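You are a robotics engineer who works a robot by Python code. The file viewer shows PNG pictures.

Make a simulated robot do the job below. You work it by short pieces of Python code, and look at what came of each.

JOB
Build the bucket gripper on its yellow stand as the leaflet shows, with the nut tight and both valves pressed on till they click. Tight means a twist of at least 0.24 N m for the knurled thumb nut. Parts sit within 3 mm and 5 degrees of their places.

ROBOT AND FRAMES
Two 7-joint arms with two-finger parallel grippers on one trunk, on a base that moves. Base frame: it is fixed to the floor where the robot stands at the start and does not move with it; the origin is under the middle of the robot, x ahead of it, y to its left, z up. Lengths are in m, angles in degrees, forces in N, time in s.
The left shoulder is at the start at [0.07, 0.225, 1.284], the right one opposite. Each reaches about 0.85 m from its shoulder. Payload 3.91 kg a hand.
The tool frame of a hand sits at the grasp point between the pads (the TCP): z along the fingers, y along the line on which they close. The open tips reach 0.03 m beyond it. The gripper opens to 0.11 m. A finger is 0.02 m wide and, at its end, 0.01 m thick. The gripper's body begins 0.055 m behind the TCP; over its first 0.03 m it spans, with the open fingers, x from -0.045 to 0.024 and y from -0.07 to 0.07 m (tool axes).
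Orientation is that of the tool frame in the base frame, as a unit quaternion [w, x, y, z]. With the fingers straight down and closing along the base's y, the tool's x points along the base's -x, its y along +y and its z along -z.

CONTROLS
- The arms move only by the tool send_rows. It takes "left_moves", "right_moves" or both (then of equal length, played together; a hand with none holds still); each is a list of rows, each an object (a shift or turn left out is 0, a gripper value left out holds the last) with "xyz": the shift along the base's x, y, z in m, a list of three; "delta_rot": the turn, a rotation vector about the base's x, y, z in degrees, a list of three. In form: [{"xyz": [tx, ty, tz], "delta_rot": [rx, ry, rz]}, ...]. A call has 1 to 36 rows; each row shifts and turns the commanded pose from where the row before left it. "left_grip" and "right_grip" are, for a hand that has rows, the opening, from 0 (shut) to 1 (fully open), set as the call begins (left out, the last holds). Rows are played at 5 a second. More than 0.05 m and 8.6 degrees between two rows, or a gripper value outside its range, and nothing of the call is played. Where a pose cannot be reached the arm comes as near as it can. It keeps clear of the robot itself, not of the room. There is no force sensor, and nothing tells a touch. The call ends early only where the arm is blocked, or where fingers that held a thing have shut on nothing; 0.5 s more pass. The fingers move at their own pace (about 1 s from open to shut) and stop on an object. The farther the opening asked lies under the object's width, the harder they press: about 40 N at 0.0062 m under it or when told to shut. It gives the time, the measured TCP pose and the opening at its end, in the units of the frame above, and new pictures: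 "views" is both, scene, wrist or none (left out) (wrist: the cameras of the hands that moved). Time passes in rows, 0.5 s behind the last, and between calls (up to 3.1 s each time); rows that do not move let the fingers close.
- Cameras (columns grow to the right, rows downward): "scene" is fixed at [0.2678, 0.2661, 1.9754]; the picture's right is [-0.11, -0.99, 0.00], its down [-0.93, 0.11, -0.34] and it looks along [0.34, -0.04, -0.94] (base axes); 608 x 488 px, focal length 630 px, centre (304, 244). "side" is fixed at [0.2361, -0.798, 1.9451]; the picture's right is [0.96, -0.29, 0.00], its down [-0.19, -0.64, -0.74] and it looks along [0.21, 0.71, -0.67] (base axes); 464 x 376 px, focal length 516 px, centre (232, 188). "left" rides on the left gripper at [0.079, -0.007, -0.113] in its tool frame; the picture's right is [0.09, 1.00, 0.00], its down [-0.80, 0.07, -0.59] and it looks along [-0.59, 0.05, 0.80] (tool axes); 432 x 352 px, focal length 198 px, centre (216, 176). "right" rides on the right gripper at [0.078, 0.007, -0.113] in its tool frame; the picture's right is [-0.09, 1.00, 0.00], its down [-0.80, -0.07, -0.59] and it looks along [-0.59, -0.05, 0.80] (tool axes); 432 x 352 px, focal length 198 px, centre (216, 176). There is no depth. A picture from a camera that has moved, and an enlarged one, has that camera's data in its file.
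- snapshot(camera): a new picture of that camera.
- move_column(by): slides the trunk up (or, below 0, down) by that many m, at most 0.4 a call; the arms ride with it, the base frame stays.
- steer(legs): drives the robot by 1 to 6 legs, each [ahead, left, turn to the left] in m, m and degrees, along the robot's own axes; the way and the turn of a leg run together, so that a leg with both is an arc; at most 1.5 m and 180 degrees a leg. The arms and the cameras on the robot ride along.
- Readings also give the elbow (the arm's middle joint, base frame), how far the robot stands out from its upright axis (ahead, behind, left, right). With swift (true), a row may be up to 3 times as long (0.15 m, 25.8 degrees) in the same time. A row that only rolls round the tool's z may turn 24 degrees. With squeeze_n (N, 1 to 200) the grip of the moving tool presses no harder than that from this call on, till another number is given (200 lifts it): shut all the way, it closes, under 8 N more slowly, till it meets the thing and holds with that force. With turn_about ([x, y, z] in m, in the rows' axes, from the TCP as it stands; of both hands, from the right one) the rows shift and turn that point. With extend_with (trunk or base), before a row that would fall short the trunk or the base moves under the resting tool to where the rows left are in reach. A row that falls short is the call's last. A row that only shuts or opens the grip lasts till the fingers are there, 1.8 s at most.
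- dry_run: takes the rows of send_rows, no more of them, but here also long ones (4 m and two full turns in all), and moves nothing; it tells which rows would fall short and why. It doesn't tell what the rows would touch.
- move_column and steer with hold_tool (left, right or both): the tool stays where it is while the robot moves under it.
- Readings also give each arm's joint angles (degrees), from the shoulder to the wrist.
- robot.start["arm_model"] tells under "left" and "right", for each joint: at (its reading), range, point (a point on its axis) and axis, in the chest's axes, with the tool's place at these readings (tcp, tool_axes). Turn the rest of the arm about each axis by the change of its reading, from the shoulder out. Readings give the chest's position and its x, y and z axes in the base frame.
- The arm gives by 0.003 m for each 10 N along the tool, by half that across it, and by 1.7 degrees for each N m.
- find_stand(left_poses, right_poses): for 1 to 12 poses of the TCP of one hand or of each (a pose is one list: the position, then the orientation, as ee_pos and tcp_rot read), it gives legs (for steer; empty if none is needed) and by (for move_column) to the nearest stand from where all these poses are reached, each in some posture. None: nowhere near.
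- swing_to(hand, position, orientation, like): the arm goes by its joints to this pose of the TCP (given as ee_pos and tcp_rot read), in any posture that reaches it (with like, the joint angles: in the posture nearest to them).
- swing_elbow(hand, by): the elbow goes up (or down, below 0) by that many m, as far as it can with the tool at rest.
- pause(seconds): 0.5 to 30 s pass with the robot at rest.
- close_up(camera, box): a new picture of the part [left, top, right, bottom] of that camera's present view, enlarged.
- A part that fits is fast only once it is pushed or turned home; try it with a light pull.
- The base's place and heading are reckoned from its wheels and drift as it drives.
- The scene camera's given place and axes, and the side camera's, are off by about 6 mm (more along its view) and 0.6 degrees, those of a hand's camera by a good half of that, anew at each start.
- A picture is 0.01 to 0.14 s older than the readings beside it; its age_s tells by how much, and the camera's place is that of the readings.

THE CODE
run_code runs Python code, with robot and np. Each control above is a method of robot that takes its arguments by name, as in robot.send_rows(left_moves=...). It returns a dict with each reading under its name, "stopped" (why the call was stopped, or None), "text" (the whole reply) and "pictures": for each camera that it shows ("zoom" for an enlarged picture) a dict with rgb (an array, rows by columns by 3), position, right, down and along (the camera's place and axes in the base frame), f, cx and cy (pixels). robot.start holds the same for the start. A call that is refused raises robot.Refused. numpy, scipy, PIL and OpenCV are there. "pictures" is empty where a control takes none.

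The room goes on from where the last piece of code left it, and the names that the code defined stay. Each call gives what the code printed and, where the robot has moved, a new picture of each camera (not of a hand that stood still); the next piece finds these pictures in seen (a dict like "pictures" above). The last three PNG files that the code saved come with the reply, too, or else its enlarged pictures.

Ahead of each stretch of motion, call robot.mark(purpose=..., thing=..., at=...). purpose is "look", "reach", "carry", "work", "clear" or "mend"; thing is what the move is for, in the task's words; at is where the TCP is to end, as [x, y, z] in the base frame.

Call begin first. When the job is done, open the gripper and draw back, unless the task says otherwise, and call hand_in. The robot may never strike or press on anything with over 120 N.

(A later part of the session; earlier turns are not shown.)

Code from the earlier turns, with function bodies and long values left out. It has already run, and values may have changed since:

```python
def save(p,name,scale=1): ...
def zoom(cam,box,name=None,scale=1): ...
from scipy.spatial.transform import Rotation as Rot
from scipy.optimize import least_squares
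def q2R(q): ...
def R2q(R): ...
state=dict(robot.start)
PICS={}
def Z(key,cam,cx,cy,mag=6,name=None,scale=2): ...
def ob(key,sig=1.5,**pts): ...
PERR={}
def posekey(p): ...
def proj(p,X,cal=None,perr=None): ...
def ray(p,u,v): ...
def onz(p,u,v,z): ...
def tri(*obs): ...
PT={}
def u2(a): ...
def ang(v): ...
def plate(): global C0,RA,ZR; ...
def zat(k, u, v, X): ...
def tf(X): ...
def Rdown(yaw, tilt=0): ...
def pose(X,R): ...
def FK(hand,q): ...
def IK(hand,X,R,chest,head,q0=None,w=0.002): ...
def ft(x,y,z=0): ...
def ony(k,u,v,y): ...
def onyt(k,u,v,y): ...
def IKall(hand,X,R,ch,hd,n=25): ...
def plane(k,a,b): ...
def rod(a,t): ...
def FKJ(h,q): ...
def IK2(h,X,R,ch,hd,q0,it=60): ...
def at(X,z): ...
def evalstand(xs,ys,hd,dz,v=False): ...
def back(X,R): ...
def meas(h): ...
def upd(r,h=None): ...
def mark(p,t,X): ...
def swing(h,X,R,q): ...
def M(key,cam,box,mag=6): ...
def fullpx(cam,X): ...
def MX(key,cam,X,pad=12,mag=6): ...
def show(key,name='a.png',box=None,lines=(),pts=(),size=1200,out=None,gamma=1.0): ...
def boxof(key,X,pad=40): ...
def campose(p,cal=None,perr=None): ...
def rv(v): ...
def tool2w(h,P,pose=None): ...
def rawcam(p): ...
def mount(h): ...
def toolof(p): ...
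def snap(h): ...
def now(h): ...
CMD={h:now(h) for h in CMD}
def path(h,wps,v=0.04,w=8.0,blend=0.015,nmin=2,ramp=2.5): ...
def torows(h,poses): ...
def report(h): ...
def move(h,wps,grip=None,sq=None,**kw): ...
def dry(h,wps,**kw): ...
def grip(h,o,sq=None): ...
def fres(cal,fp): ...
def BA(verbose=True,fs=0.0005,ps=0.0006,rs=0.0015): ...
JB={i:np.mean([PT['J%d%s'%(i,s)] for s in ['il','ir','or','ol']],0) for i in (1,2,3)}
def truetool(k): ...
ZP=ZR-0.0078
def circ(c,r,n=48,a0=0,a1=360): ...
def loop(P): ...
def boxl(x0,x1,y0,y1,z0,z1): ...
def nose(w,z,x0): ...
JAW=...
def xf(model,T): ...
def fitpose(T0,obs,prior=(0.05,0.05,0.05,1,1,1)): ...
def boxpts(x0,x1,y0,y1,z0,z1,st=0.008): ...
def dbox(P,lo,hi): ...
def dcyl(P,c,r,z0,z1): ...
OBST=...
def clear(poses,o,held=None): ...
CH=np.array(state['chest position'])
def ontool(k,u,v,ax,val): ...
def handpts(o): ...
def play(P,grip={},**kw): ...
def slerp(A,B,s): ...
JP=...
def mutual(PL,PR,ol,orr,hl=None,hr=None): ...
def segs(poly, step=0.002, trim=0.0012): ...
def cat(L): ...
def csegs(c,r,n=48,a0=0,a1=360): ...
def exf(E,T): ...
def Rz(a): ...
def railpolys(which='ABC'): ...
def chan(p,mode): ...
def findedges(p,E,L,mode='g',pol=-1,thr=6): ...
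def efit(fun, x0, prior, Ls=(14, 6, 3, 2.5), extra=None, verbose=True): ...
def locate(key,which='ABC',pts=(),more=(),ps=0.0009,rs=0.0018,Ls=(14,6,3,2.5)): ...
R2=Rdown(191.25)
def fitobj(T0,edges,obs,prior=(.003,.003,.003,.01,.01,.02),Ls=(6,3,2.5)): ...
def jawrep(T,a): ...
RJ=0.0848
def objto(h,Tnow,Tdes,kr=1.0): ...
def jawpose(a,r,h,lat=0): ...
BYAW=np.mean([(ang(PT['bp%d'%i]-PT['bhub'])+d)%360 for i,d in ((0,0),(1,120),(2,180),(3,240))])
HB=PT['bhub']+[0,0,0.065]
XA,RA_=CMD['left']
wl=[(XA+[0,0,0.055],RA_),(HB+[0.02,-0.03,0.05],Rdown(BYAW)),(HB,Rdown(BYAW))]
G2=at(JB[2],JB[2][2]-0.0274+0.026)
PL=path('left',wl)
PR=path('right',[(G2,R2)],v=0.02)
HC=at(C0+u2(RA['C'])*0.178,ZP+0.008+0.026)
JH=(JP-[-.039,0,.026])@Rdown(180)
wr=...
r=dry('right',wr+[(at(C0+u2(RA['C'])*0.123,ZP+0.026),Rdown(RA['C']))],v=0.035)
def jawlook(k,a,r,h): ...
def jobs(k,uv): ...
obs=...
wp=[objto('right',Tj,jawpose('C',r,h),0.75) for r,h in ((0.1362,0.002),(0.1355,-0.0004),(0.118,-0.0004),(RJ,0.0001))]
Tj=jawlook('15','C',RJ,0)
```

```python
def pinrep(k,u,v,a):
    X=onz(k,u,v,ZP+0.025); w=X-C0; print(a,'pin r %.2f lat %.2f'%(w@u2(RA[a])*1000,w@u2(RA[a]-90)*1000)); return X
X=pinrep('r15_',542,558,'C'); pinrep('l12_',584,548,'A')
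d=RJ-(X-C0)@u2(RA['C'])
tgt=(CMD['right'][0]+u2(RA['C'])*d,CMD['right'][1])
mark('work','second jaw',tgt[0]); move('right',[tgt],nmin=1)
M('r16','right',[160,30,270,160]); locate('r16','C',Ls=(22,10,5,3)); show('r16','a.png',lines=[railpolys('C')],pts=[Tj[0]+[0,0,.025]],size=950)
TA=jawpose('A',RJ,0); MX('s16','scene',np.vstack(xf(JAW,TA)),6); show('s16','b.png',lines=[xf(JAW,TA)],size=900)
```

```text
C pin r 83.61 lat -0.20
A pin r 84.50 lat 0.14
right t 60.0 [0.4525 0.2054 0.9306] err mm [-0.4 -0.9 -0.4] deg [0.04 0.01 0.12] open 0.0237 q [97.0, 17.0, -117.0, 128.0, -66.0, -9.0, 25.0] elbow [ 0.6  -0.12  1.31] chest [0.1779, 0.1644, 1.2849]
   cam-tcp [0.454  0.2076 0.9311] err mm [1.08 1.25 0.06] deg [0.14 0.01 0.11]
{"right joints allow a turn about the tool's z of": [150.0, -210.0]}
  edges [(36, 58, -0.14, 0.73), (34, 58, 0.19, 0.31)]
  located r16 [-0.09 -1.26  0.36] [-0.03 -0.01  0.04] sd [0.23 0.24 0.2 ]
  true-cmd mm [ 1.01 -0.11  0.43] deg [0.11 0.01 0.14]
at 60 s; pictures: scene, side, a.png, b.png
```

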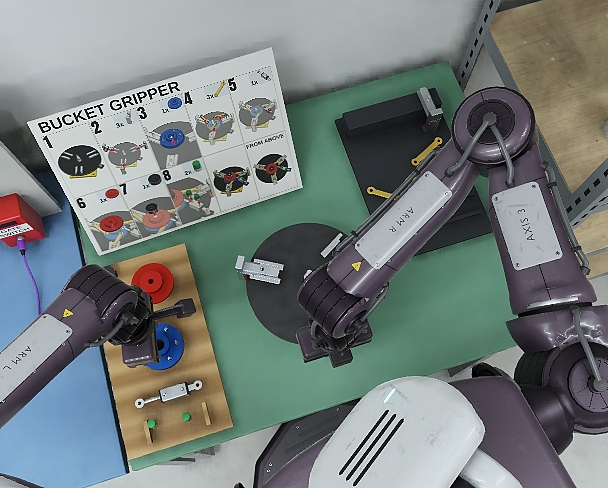

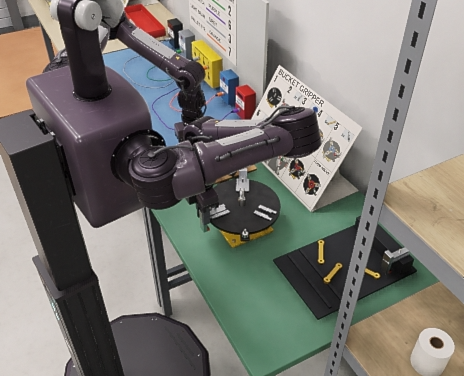

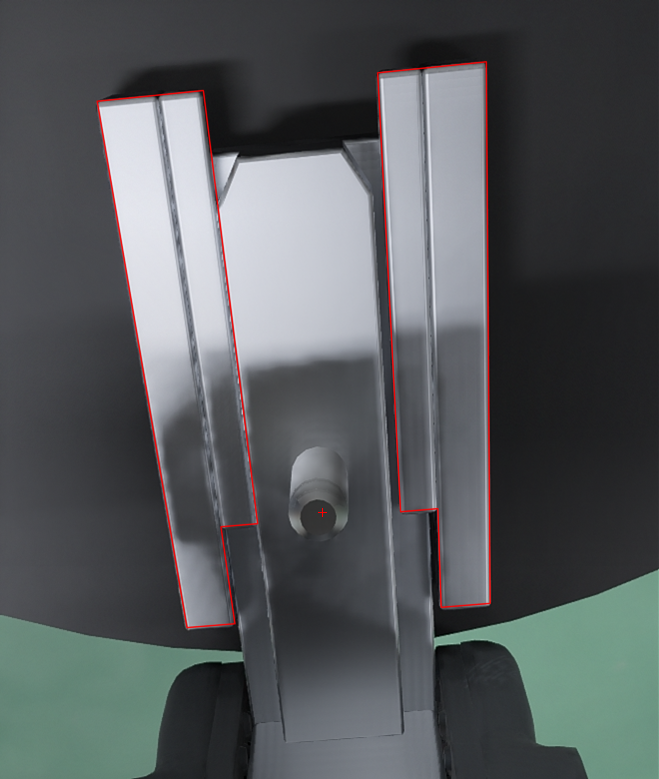

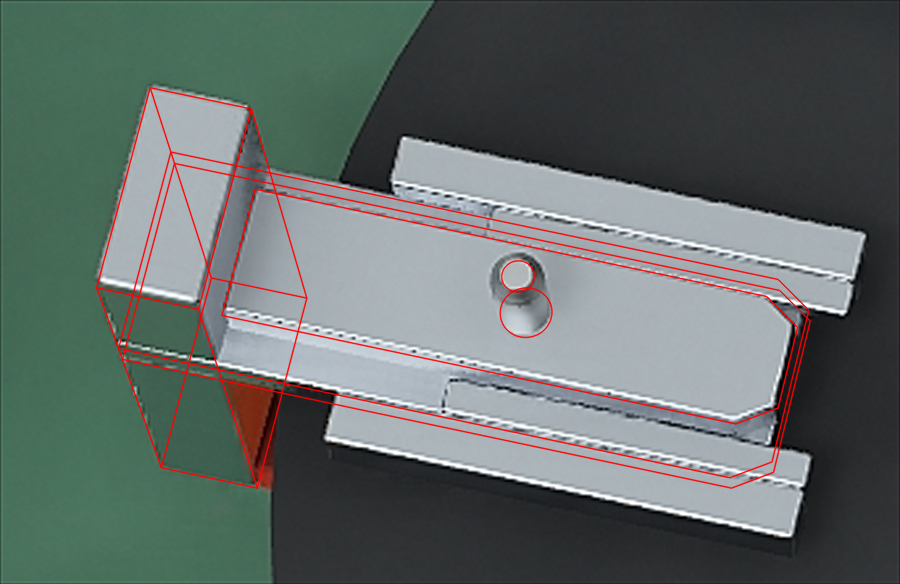

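```python
pinrep('r16_',318,517,'C')
del OBST['J2']
def addjaw(a):
    T=jawpose(a,RJ,0); OBST['jaw'+a]=lambda P,T=T:min(dbox((P-T[0])@T[1],[-.045,-.012,-.044],[-.033,.012,.0274]),dbox((P-T[0])@T[1],[-.045,-.0076,0],[.03,.0076,.0115]),dcyl(P,T[0],.003,ZP,ZP+.025))
addjaw('A');addjaw('C')
def elbowgap(poses,h='right'):
    q=np.array(state[h+'_joint angles']); out=[]
    for X,R in poses:
        q,e,m,P=IK2(h,X,R,CH,18.9,q,it=12); S=np.linspace(P[3],P[4],12); out.append(OBST['shelf'](S)-0.065)
    return round(min(out)*1000)
def clear(poses,o,held=None,lim=40):
    F,B=handpts(o); parts={'fingers':F,'body':B}; out={}
    if held is not None: parts['held']=held
    for pn,P in parts.items():
        for n,f in OBST.items():
            d=round(min(f(P@R.T+X) for X,R in poses)*1000,1)
            if d<lim: out[pn+'-'+n]=float(d)
    print('clear',out); return out
CMD['right']=(CMD['right'][0]+[0.0006,-0.0003,0],CMD['right'][1])
X0=CMD['right'][0]; G3=at(JB[3],JB[3][2]-0.0274+0.026)
wr=[(X0+[0,0,0.06],R2),(ft(0.66,0.0,1.01),R2),(G3+ft(-0.01,0.015,0.07),R2),(G3+[0,0,0.04],R2),(G3,R2)]
PR=path('right',wr); c=clear(path('right',wr,v=0.01),0.045); g=elbowgap(PR); print(g); r=dry('right',wr)
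if g>25 and min(c.values())>1 and 'every row is in reach' in r['text']:
    mark('clear','second jaw',X0+[0,0,0.06]); grip('right',0.045)
    mark('reach','third jaw',G3); move('right',wr)
    grip('right',0)
    M('r17','right',[140,0,330,205]); show('r17','a.png',pts=[PT[n] for n in ('J3p','K3a','K3b')],size=800)
```

```text
C pin r 85.25 lat 0.51
clear {'fingers-rack': 19.1, 'fingers-J3': 9.4, 'fingers-plate': 5.2, 'fingers-stud': 31.8, 'fingers-jawC': 10.3}
44
19 rows: every row is in reach
right t 60.8 [0.4541 0.2055 0.9304] err mm [ 0.6 -0.5 -0.6] deg [0.03 0.12 0.12] open 0.0443 q [97.0, 17.0, -117.0, 128.0, -66.0, -9.0, 25.0] elbow [ 0.6  -0.12  1.31] chest [0.1778, 0.1644, 1.2849]
   cam-tcp [0.4541 0.2058 0.9305] err mm [ 0.61 -0.27 -0.51] deg [0.04 0.1  0.05]
{"right joints allow a turn about the tool's z of": [150.0, -210.0]}
right t 65.7 [ 0.8917 -0.058   0.8983] err mm [-0.3  0.5 -0.1] deg [0.22 0.14 0.  ] open 0.0443 q [87.0, 33.0, -127.0, 35.0, -63.0, 29.0, -72.0] elbow [ 0.58 -0.2   1.26] chest [0.181, 0.1639, 1.2842]
   cam-tcp [ 0.8929 -0.0572  0.8975] err mm [ 0.93  1.34 -0.89] deg [ 0.23  0.11 -0.08]
{"right joints allow a turn about the tool's z of": [270.0, -110.0]}
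right t 66.6 [ 0.8918 -0.0576  0.8986] err mm [-0.2  0.9  0.2] deg [ 0.24 -0.09  0.  ] open 0.0236 q [87.0, 33.0, -126.0, 36.0, -63.0, 28.0, -71.0] elbow [ 0.58 -0.2   1.26] chest [0.181, 0.164, 1.2842]
   cam-tcp [ 0.8931 -0.0575  0.8973] err mm [ 1.12  1.06 -1.13] deg [ 0.19 -0.14 -0.08]
{"right joints allow a turn about the tool's z of": [270.0, -110.0]}
at 67 s; pictures: scene, right, side, a.png
```

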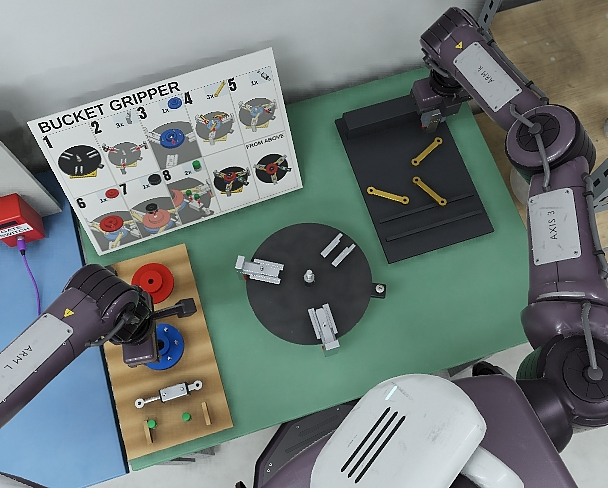

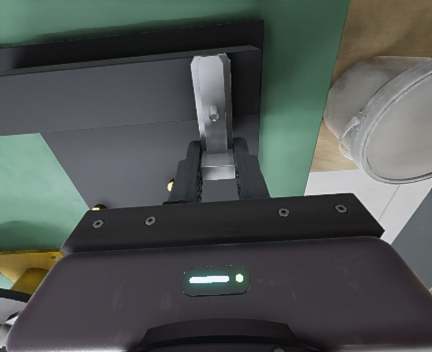

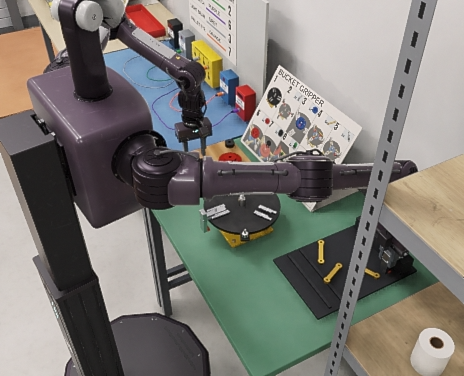

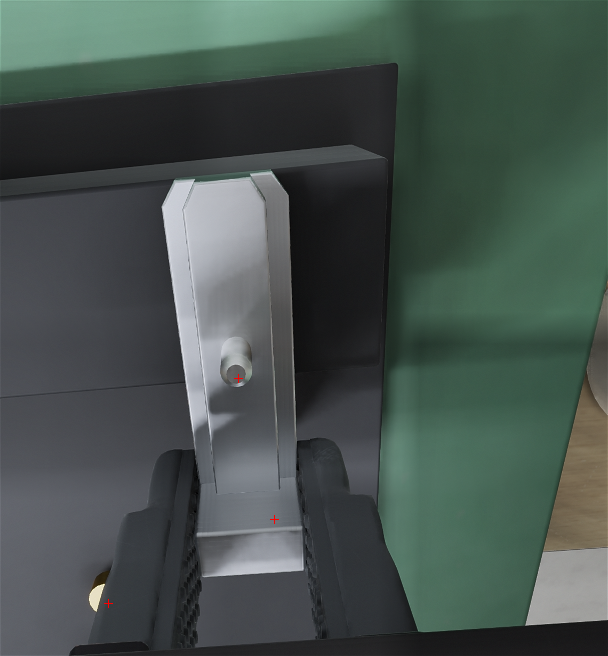

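```python
del OBST['J3']
HBj=at(C0+u2(RA['B'])*0.176,ZP+0.008+0.026); RB=Rdown(RA['B'])
wr=[(G3+[0,0,0.04],R2),(at(G3*0.5+HBj*0.5,0.96),Rdown(251)),(HBj+[0,0,0.02],RB),(HBj,RB)]
c=clear(path('right',wr,v=0.01,w=2)[:-6],0.024,JH); g=elbowgap(path('right',wr)); print(g)
r=dry('right',wr+[(at(C0+u2(RA['B'])*0.123,ZP+0.026),RB)],v=0.03)
if g>25 and min(c.values())>1 and 'every row is in reach' in r['text']:
    mark('carry','third jaw',HBj); move('right',wr,v=0.03)
    Tj=jawlook('18','B',0.137,0.008)
```

```text
clear {'fingers-rack': 19.1, 'held-rack': 3.2, 'held-table': 11.7, 'held-plate': 21.0}
43
21 rows: every row is in reach
right t 71.6 [0.6912 0.0981 0.9381] err mm [ 0.1  0.7 -0.7] deg [-0.11  0.3  -0.1 ] open 0.0235 q [105.0, 44.0, -126.0, 103.0, -63.0, 5.0, -145.0] elbow [ 0.55 -0.25  1.33] chest [0.1805, 0.1643, 1.284]
   cam-tcp [0.6901 0.0976 0.9381] err mm [-1.    0.25 -0.73] deg [-0.14  0.36 -0.2 ]
{"right joints allow a turn about the tool's z of": [320.0, -30.0]}
  edges [(21, 58, 0.1, 0.14), (23, 58, 0.33, 0.34)]
  located r18 [0.93 0.18 0.44] [ 0.   -0.03  0.  ] sd [0.25 0.25 0.23]
  true-cmd mm [-0.01  0.44 -0.27] deg [-0.14  0.33 -0.19]
at 72 s; pictures: scene, right, side, a.png, b.png, c.png
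```

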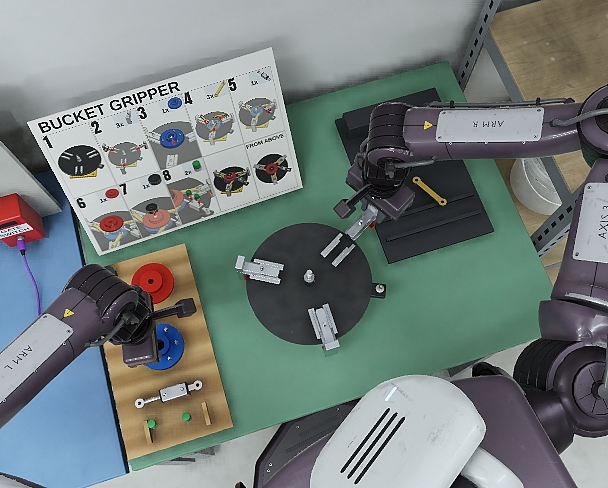

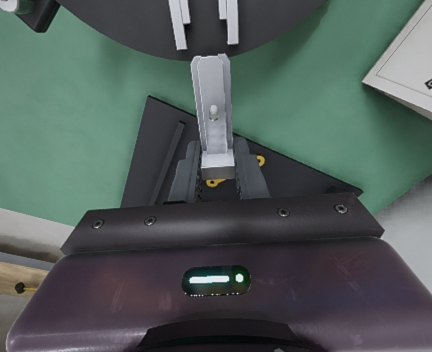

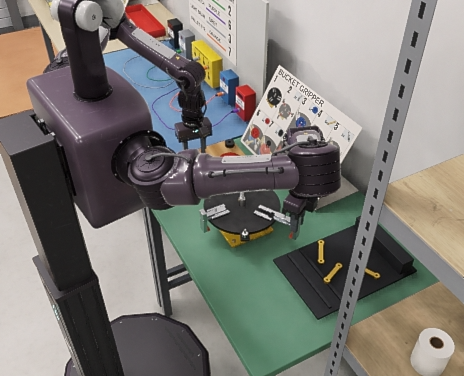

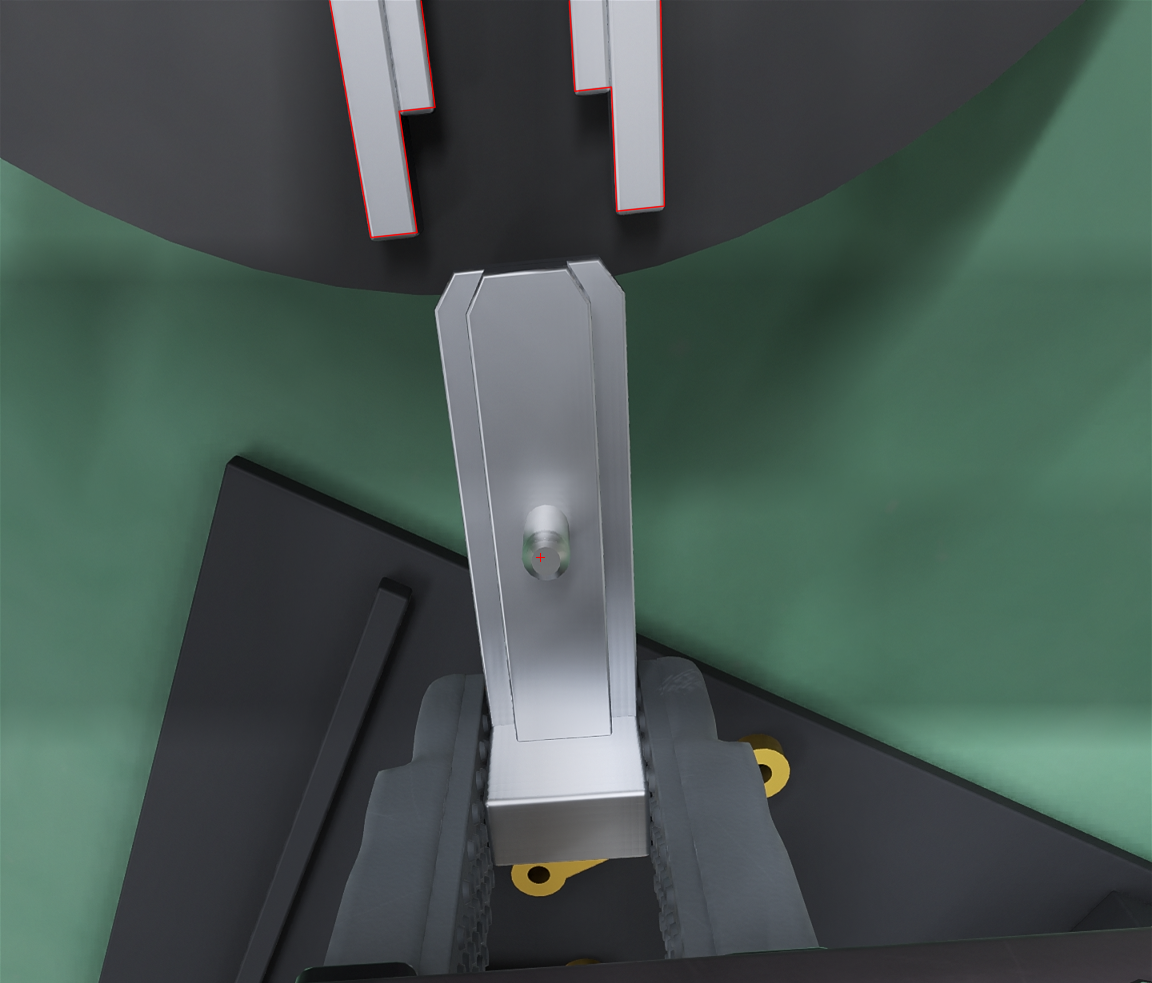

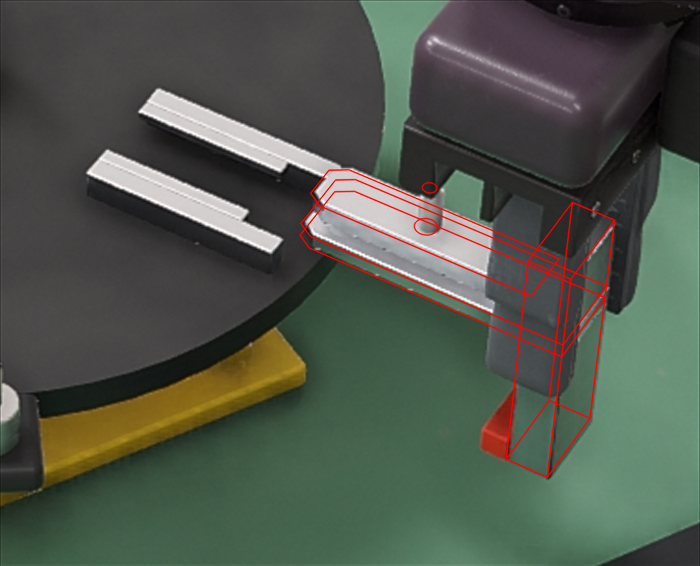

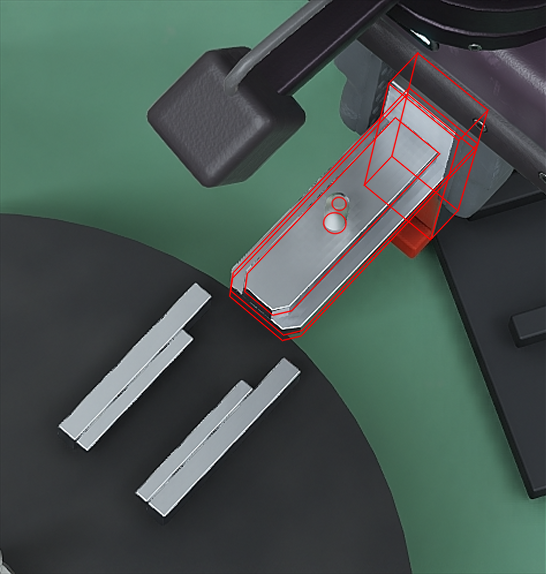

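```python
obs=jobs('r18_',[(546,561),(435,313),(454,273),(600,260),(626,294),(486,803),(647,793),(496,866),(650,856)])+[('d18_',(-44.8,11.9,-44),(550,479))]
Tj=fitpose(Tj,obs,(.002,.002,.001,.005,.005,.02)); jawrep(Tj,'B')
wp=[objto('right',Tj,jawpose('B',r,h),0.8) for r,h in ((0.1356,-0.0004),(0.118,-0.0004),(RJ+0.0002,0.0001))]
mark('work','third jaw',wp[-1][0])
move('right',wp,v=0.008,blend=0)
Tj=jawlook('19','B',RJ,0)
```

```text
res [ 0.  3.  1. -0. -1. -1.  0. -2. -2.  1. -2. -1.  2. -2. -2.  0.  1.  0.  1.  0.]
jaw pin r,lat,h mm [137.97  -0.66   7.49] roll,pitch(nose down +),yaw [-0.01  0.01 -0.47]
right t 74.1 [0.6554 0.1379 0.9314] err mm [-0.5  0.9 -0. ] deg [-0.01  0.25  0.04] open 0.0235 q [102.0, 39.0, -123.0, 106.0, -63.0, 2.0, -137.0] elbow [ 0.57 -0.23  1.33] chest [0.1818, 0.1647, 1.2837]
   cam-tcp [0.656 0.138 0.93 ] err mm [ 0.15  0.96 -1.44] deg [-0.16  0.25 -0.14]
{"right joints allow a turn about the tool's z of": [310.0, -40.0]}
  edges [(55, 58, 0.34, 0.43), (36, 58, 0.03, 1.07)]
  located r19 [-1.15  0.13  0.97] [0.01 0.03 0.05] sd [0.23 0.23 0.18]
  true-cmd mm [-1.01  1.16 -0.51] deg [-0.15  0.28 -0.08]
at 74 s; pictures: scene, right, side, a.png, b.png, c.png
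```

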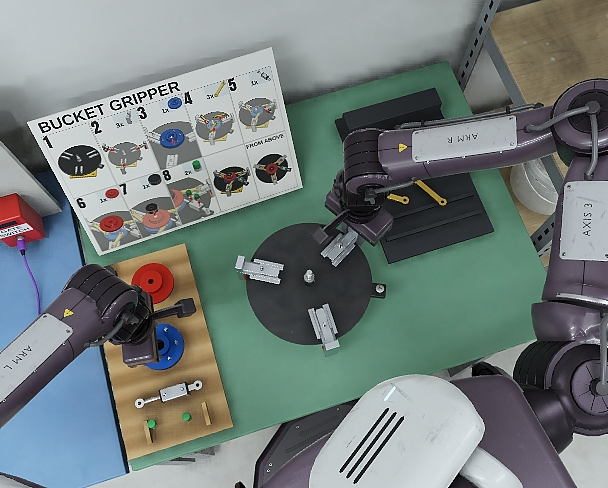

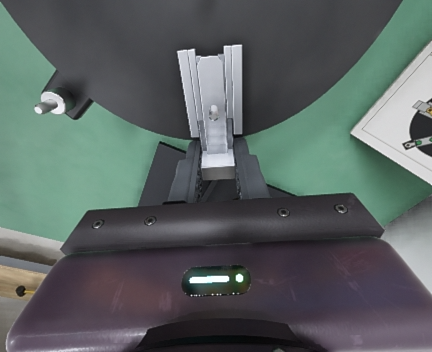

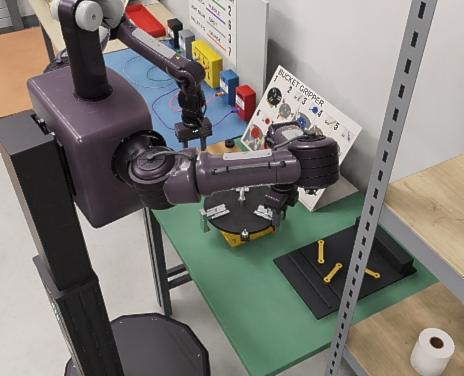

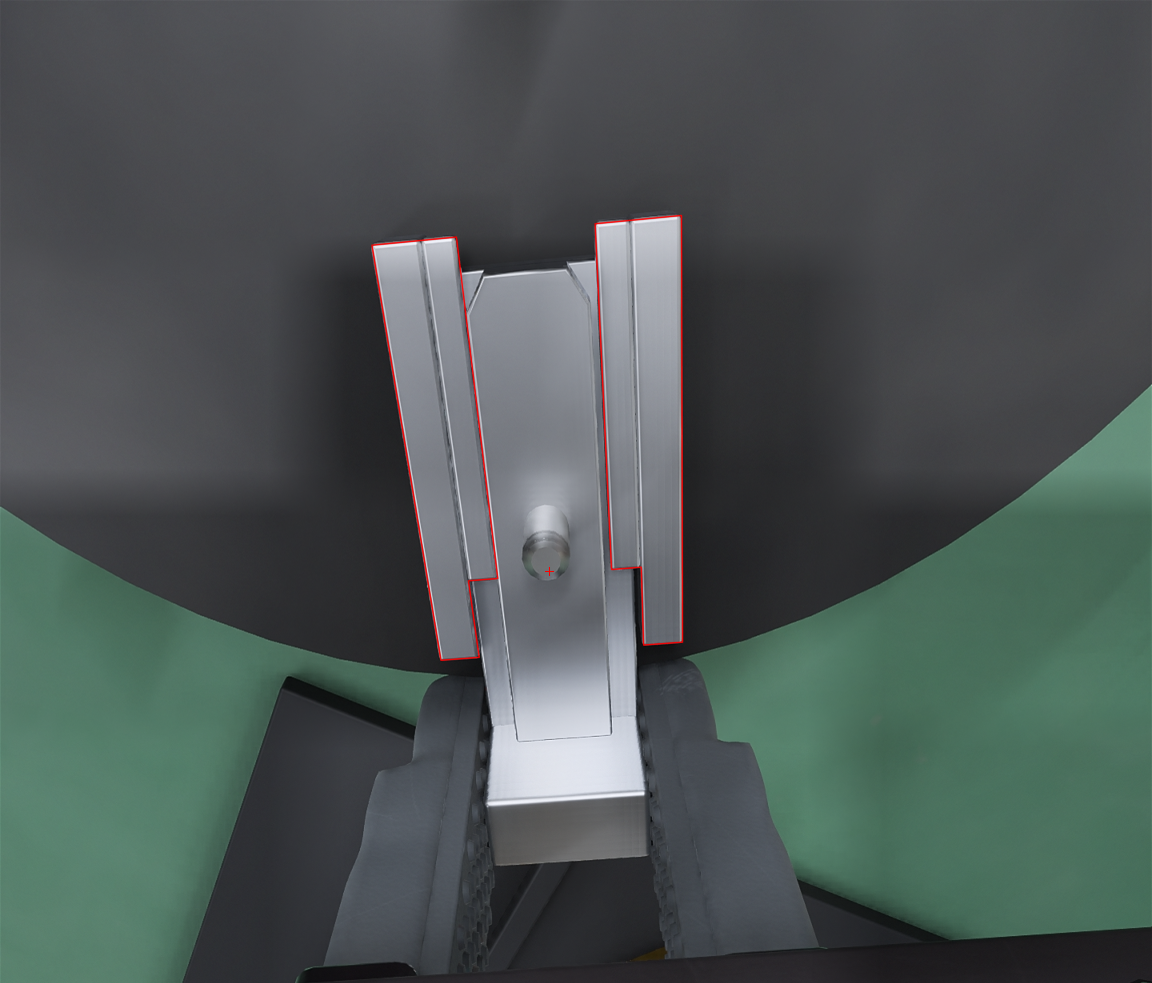

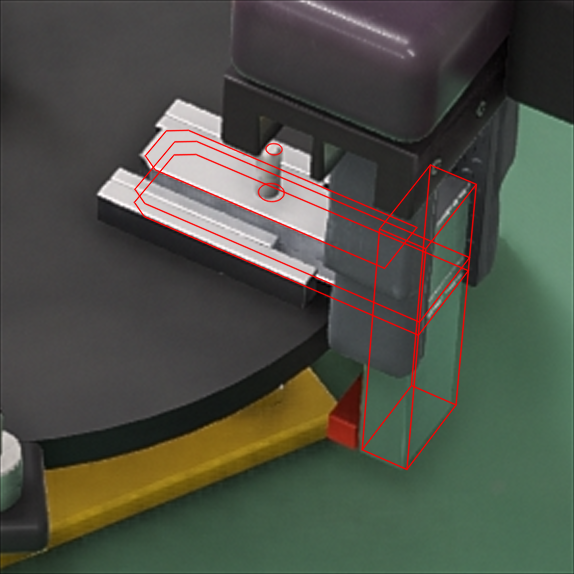

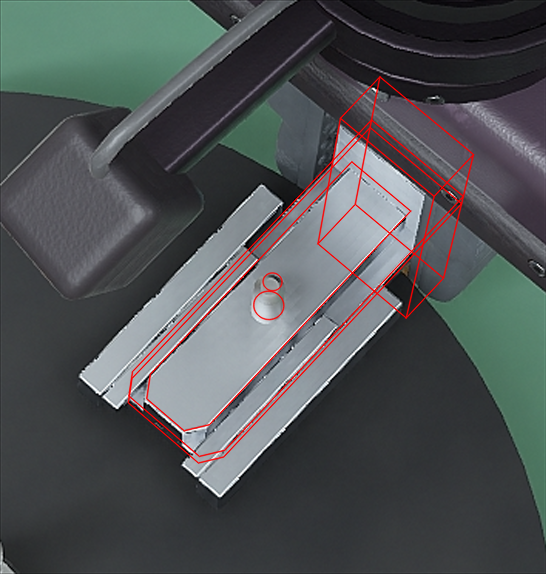

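```python
X=pinrep('r19_',546,561,'B')
d=RJ-(X-C0)@u2(RA['B'])-0.0004
tgt=(CMD['right'][0]+u2(RA['B'])*d,CMD['right'][1])
mark('work','third jaw',tgt[0]); move('right',[tgt],nmin=1)
M('r20','right',[160,30,270,160]); locate('r20','B',Ls=(22,10,5,3)); show('r20','a.png',lines=[railpolys('B')],pts=[Tj[0]+[0,0,.025]],size=950)
JPIN={a:jawpose(a,RJ,0.025)[0] for a in 'ABC'}
MX('s20','scene',list(JPIN.values()),14); show('s20','b.png',pts=JPIN.values(),size=1400)
M('l20','left',[40,50,390,205]); show('l20','c.png',pts=PT.values(),size=1800)
```

```text
B pin r 83.41 lat 0.36
right t 74.5 [0.6555 0.1376 0.9314] err mm [-1.   1.4 -0. ] deg [-0.06  0.4   0.04] open 0.0235 q [102.0, 39.0, -123.0, 106.0, -63.0, 2.0, -137.0] elbow [ 0.56 -0.23  1.33] chest [0.1816, 0.1649, 1.2837]
   cam-tcp [0.6559 0.1373 0.9302] err mm [-0.62  1.06 -1.16] deg [-0.03  0.36 -0.13]
{"right joints allow a turn about the tool's z of": [310.0, -40.0]}
  edges [(45, 58, 0.35, 0.69), (37, 58, 0.01, 0.88)]
  located r20 [-0.36 -0.01  0.72] [0.01 0.01 0.04] sd [0.24 0.23 0.18]
  true-cmd mm [-0.95  1.1  -0.46] deg [-0.03  0.37 -0.09]
at 75 s; pictures: scene, side, a.png, b.png, c.png
```

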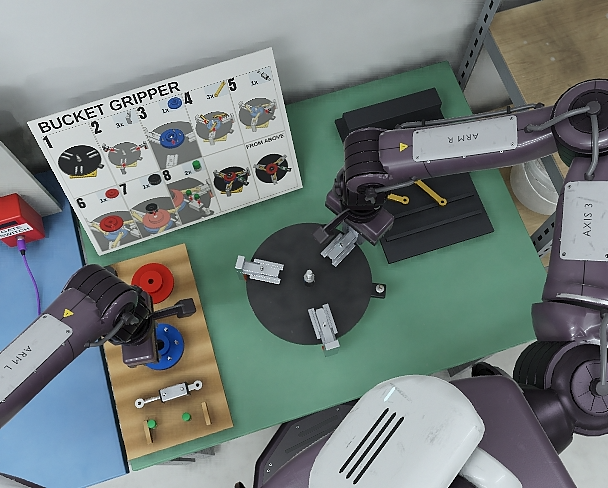

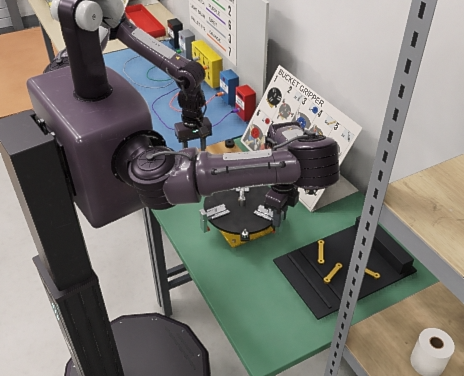

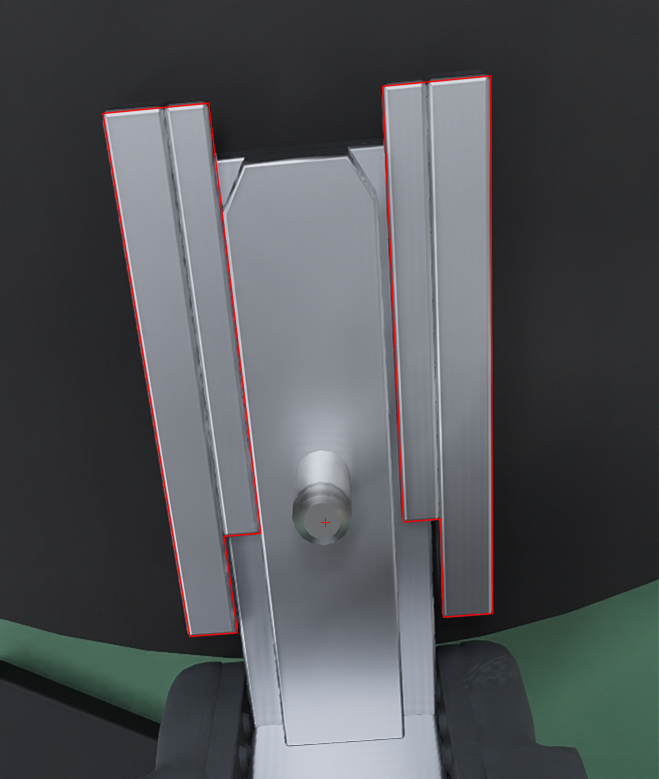

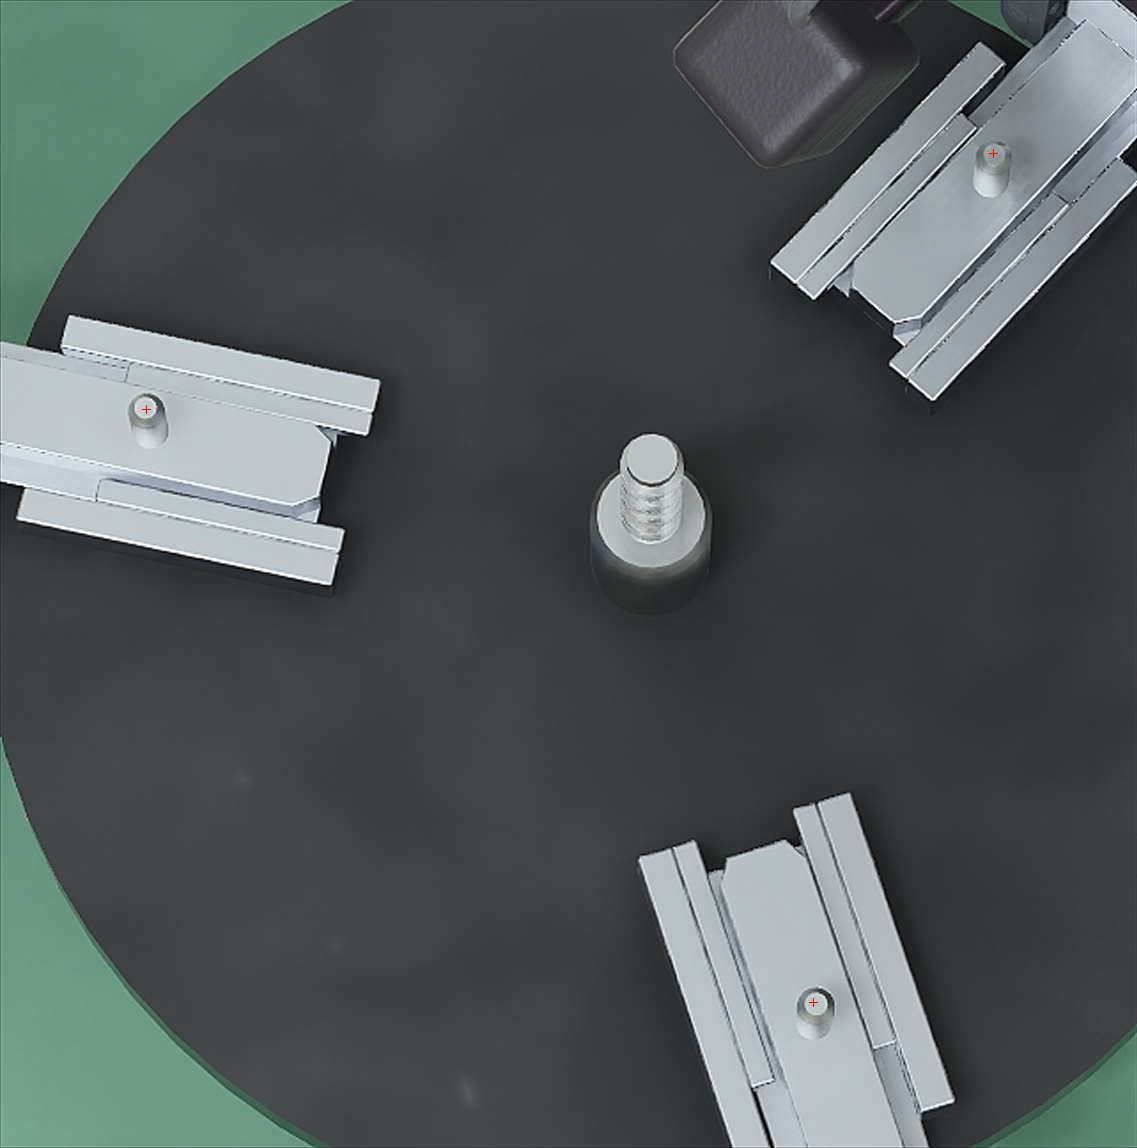

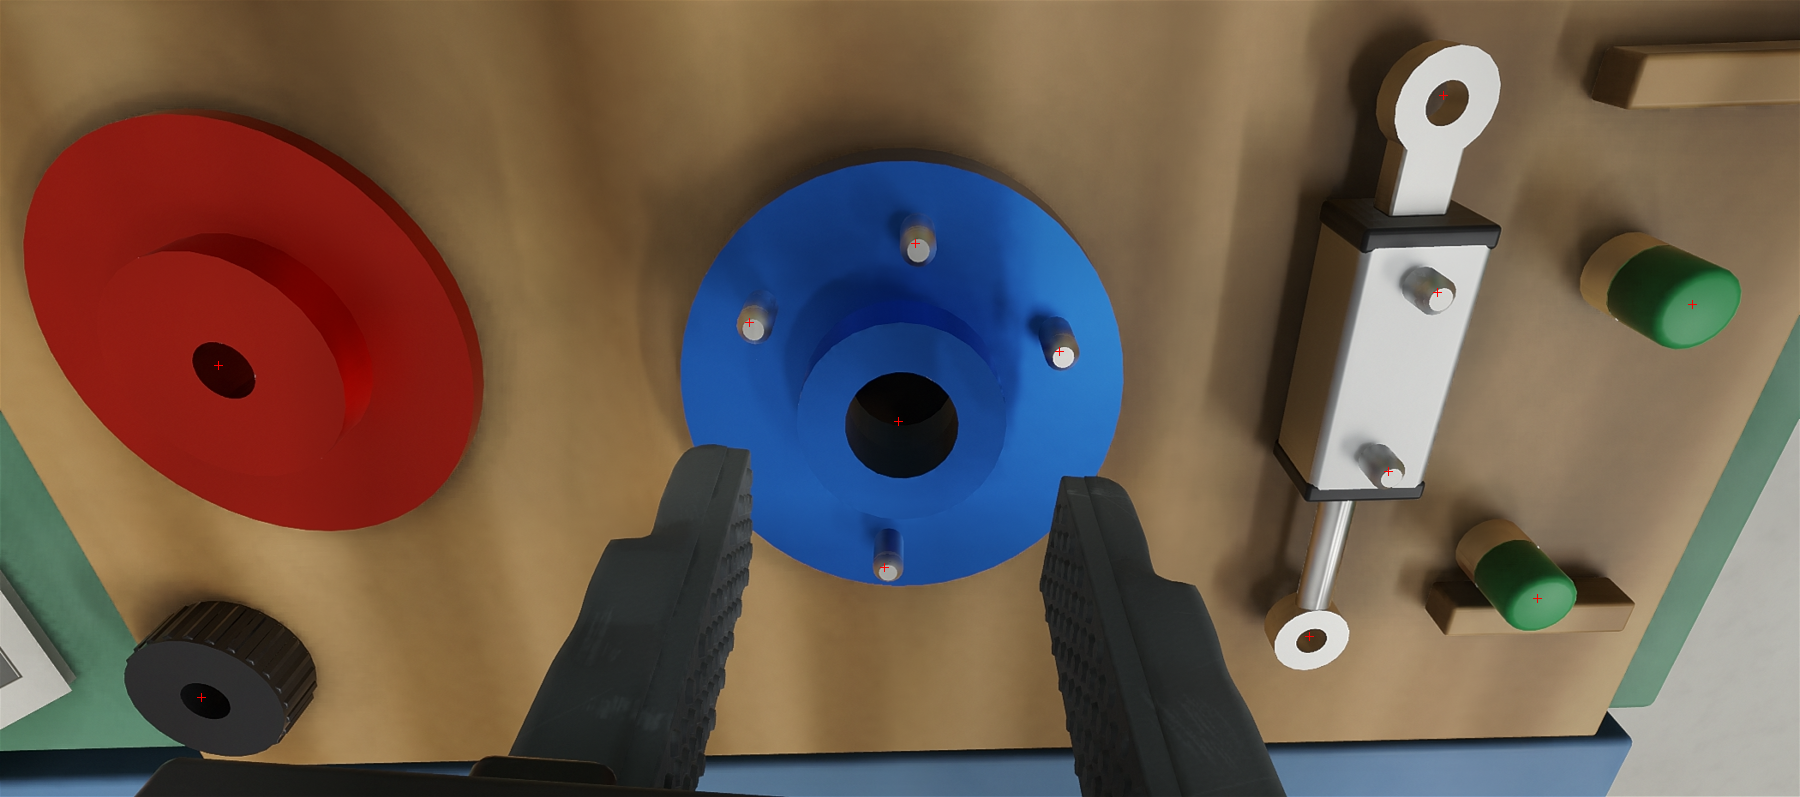

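```python
def pnp(key,pts,ps=0.0009,rs=0.0018):
    p=PICS[key]; campose(p)
    def res(x):
        PERR[p['_k']]=np.array(x); return np.concatenate([(proj(k,X)-uv)/1.2 for k,X,uv in pts]+[x/np.array([ps]*3+[rs]*3)])
    s=least_squares(res,np.zeros(6),x_scale=0.001); r=res(s.x); print('  pnp',(s.x[:3]*1000).round(2),np.degrees(s.x[3:]).round(2),(r[:-6]*1.2).round(0))
    X,R=truetool(key); print('  true-cmd mm',((X-p['cmd'][0])*1000).round(2),'deg',np.degrees(Rot.from_matrix(R@p['cmd'][1].T).as_rotvec()).round(2))
def rebase(h,key): CMD[h]=(truetool(key)[0],CMD[h][1])
_path=path
def path(h,wps,tail=True,**kw):
    P=_path(h,wps,**kw); a=P[-2] if len(P)>1 else CMD[h]; b=P[-1]
    if tail and np.linalg.norm(b[0]-a[0])>0.0015:
        P=P[:-1]+[(a[0]*0.22+b[0]*0.78,slerp(a[1],b[1],0.78)),b]
    return P
o20=dict(bp2=(918,250),bp1=(753,329),bp3=(1063,357),bp0=(887,572),bhub=(902,426),red=(224,371),nut=(205,701),eyeB=(1447,103),eyeR=(1311,640),port1=(1441,299),port2=(1392,476))
pnp('l20',[('l20_',PT[n],uv) for n,uv in o20.items()])
for n,uv in o20.items(): print(n,((onz('l20_',*uv,PT[n][2])-PT[n])*1000).round(2))
zb=PT['bhub'][2]
def dia(k,a,b,z): return round(np.linalg.norm(onz(k,*a,z)-onz(k,*b,z))*1000,1)
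print('bore',dia('l20_',(845,426),(959,426),zb),'hub',dia('l20_',(797,420),(1006,428),zb),'disc',dia('l20_',(681,372),(1124,376),zb-.012),'red boss',dia('s_red',(665,480),(933,456),PT['red'][2]),'red',dia('s_red',(562,510),(1071,472),PT['red'][2]-.0125),'nut',dia('s_red',(157,400),(373,378),PT['nut'][2]))
rebase('left','l20'); addjaw('B')
KM={i:(PT['K%da'%i]+PT['K%db'%i])/2 for i in (1,2,3)}; KY={i:ang(PT['K%db'%i]-PT['K%da'%i])%360 for i in KM}; print(KM,KY)
GB=PT['bhub']+[0,0,0.020]+u2(BYAW)*0.0008
X0=CMD['right'][0]; HK=KM[3]+[0,0,0.05]
wr=[(X0+[0,0,0.05],RB),(at(HK*0.7+X0*0.3,0.96),Rdown(KY[3])),(HK+[0,0,0.015],Rdown(KY[3])),(HK,Rdown(KY[3]))]
c=clear(path('right',wr,v=0.01),0.035); g=elbowgap(path('right',wr)); print(g); r=dry('right',wr)
```

```text
pnp [ 5.3  -4.04  1.95] [0.61 1.04 0.35] [   6.    5.    7.    3.    1.    2.    4.   -3.    3.    1.    8.    1.    5.   -2.  -10.    9.   -9.   -7.  -59.  177.   39. -173.]
  true-cmd mm [ 1.99 -1.26  1.68] deg [0.42 1.11 0.34]
bp2 [ 1.08 -0.7   0.  ]
bp1 [ 1.26 -0.26  0.  ]
bp3 [ 0.23 -0.37  0.  ]
bp0 [0.6 0.8 0. ]
bhub [ 0.59 -0.13  0.  ]
red [ 1.36 -0.06  0.  ]
nut [1.41 0.97 0.  ]
eyeB [-0.95 -1.54  0.  ]
eyeR [-2.74  1.44  0.  ]
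port1 [  4.73 -32.41   0.  ]
port2 [-8.06 31.15  0.  ]
bore 21.1 hub 38.7 disc 84.8 red boss 41.8 red 80.1 nut 33.8
{1: array([0.7533, 0.0516, 0.8354]), 2: array([ 0.7515, -0.0303,  0.8402]), 3: array([ 0.8408, -0.0423,  0.8354])} {1: np.float64(245.81401015395952), 2: np.float64(215.99664631244653), 3: np.float64(307.4203098965579)}
clear {'fingers-table': 35.4, 'fingers-plate': 4.2, 'fingers-jawB': 5.1}
43
12 rows: every row is in reach
at 75 s; pictures: scene, side
```

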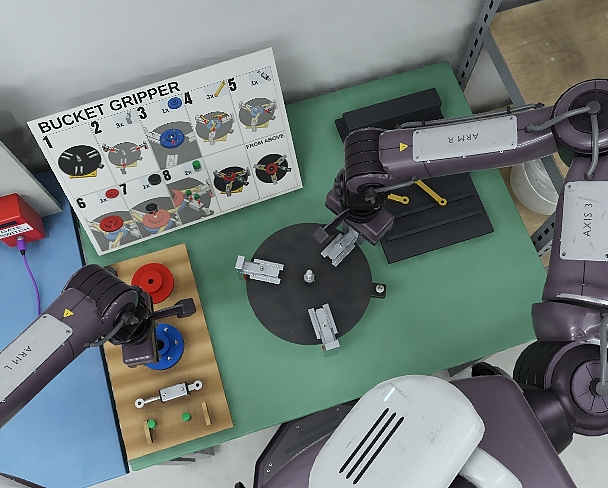

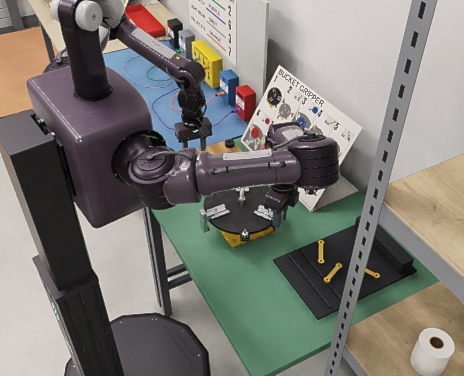

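```python
o20['port1'],o20['port2']=o20['port2'],o20['port1']
pnp('l20',[('l20_',PT[n],uv) for n,uv in o20.items()])
P20={n:onz('l20_',*uv,PT[n][2]) for n,uv in o20.items()}
print({n:((P20[n]-PT[n])[:2]*1000).round(2).tolist() for n in P20})
print('Lc',np.linalg.norm(P20['eyeR']-P20['eyeB']),'rc',np.linalg.norm(P20['bp0']-P20['bp2'])/2,ang(P20['bp0']-P20['bp2']),ang(P20['bp1']-P20['bp3']))
rebase('left','l20')
assert np.linalg.norm(CMD['left'][0]-HB)<0.0015
CMD['right']=(CMD['right'][0]+[-0.0003,0.0006,-0.0003],CMD['right'][1])
mark('clear','third jaw',X0+[0,0,0.05]); grip('right',0.036)
mark('reach','blue crank disc',GB)
PR=path('right',wr); PL=path('left',[(GB,Rdown(BYAW))],v=0.015)
play({'right':PR,'left':[CMD['left']]*(len(PR)-len(PL))+PL})
grip('left',0)
M('l21','left',[140,70,300,205]); show('l21','a.png',pts=[PT['bp%d'%i] for i in range(4)],size=1000)
M('r21','right',[100,30,400,205]); show('r21','b.png',pts=[PT[n] for n in PT if n[0]=='K'],size=1500)
```

```text
pnp [ 0.64 -0.78 -0.25] [-0.01 -0.03  0.  ] [ 1.  0.  0. -1. -0. -0.  1.  0. -1.  0. -0. -0.  0.  0. -0. -1.  1.  1. -1.  1. -0. -1.]
  true-cmd mm [-0.16  0.91 -1.58] deg [-0.2   0.04 -0.02]
{'bp2': [0.12, 0.01], 'bp1': [0.01, 0.1], 'bp3': [-0.02, 0.05], 'bp0': [0.18, 0.02], 'bhub': [-0.09, -0.1], 'red': [-0.07, 0.04], 'nut': [0.06, -0.04], 'eyeB': [-0.09, 0.06], 'eyeR': [0.17, -0.11], 'port1': [-0.02, -0.22], 'port2': [-0.12, 0.09]}
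Lc 0.10518288578205653 rc 0.030966742048038995 93.91533435706299 3.9609693295781745
Traceback (most recent call last):
  File "code55", line 8, in <module>
    assert np.linalg.norm(CMD['left'][0]-HB)<0.0015
           ^^^^^^^^^^^^^^^^^^^^^^^^^^^^^^^^^^^^^^^^
AssertionError
at 75 s; pictures: none, as the robot has not moved
```

```python
CMD['left']=(HB+[0,0.0008,-0.001],CMD['left'][1])
CMD['right']=(CMD['right'][0]+[-0.0003,0.0006,-0.0003],CMD['right'][1])
mark('clear','third jaw',X0+[0,0,0.05]); grip('right',0.036)
mark('reach','blue crank disc',GB)
PR=path('right',wr); PL=path('left',[(GB,Rdown(BYAW))],v=0.015)
play({'right':PR,'left':[CMD['left']]*(len(PR)-len(PL))+PL})
grip('left',0)
M('l21','left',[140,70,300,205]); show('l21','a.png',pts=[PT['bp%d'%i] for i in range(4)],size=1000)
M('r21','right',[100,30,400,205]); show('r21','b.png',pts=[PT[n] for n in PT if n[0]=='K'],size=1500)
```

```text
right t 75.3 [0.6554 0.1362 0.9303] err mm [-0.8 -0.6 -0.8] deg [ 0.04  0.35 -0.11] open 0.0353 q [102.0, 39.0, -123.0, 106.0, -63.0, 2.0, -137.0] elbow [ 0.56 -0.23  1.33] chest [0.1805, 0.1639, 1.283]
   cam-tcp [0.6563 0.1367 0.9311] err mm [ 0.09 -0.15  0.  ] deg [-0.09  0.35 -0.13]
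{"right joints allow a turn about the tool's z of": [310.0, -40.0]}
right t 78.8 [ 0.8418 -0.0427  0.8852] err mm [ 1.  -0.4 -0.2] deg [ 0.2   0.41 -0.14] open 0.0353 q [95.0, 42.0, -133.0, 62.0, -55.0, 21.0, -173.0] elbow [ 0.56 -0.25  1.29] chest [0.1798, 0.1632, 1.2849]
   cam-tcp [ 0.8406 -0.0426  0.8852] err mm [-0.24 -0.28 -0.18] deg [ 0.21  0.38 -0.19]
left t 78.8 [0.5037 0.5114 0.8704] err mm [ 0.8 -0.2 -1.2] deg [-0.25  0.07  0.01] open 0.0455 q [95.0, 46.0, -126.0, 106.0, -58.0, -5.0, -137.0] elbow [0.43 0.59 1.29] chest [0.1798, 0.1632, 1.2849]
   cam-tcp [0.5026 0.5121 0.8713] err mm [-0.3   0.45 -0.23] deg [-0.28  0.05 -0.07]
{"left joints allow a turn about the tool's z of": [40.0, -320.0], "right joints allow a turn about the tool's z of": [360.0, 0.0]}
left t 79.8 [0.5038 0.5114 0.8707] err mm [ 0.9 -0.2 -0.9] deg [-0.17  0.16 -0.15] open 0.0368 q [95.0, 46.0, -126.0, 106.0, -58.0, -5.0, -137.0] elbow [0.43 0.59 1.29] chest [0.1799, 0.1633, 1.2849]
   cam-tcp [0.5026 0.5121 0.8717] err mm [-0.27  0.44  0.18] deg [-0.29  0.16 -0.1 ]
{"left joints allow a turn about the tool's z of": [40.0, -320.0]}
at 80 s; pictures: scene, right, left, side, a.png, b.png
```

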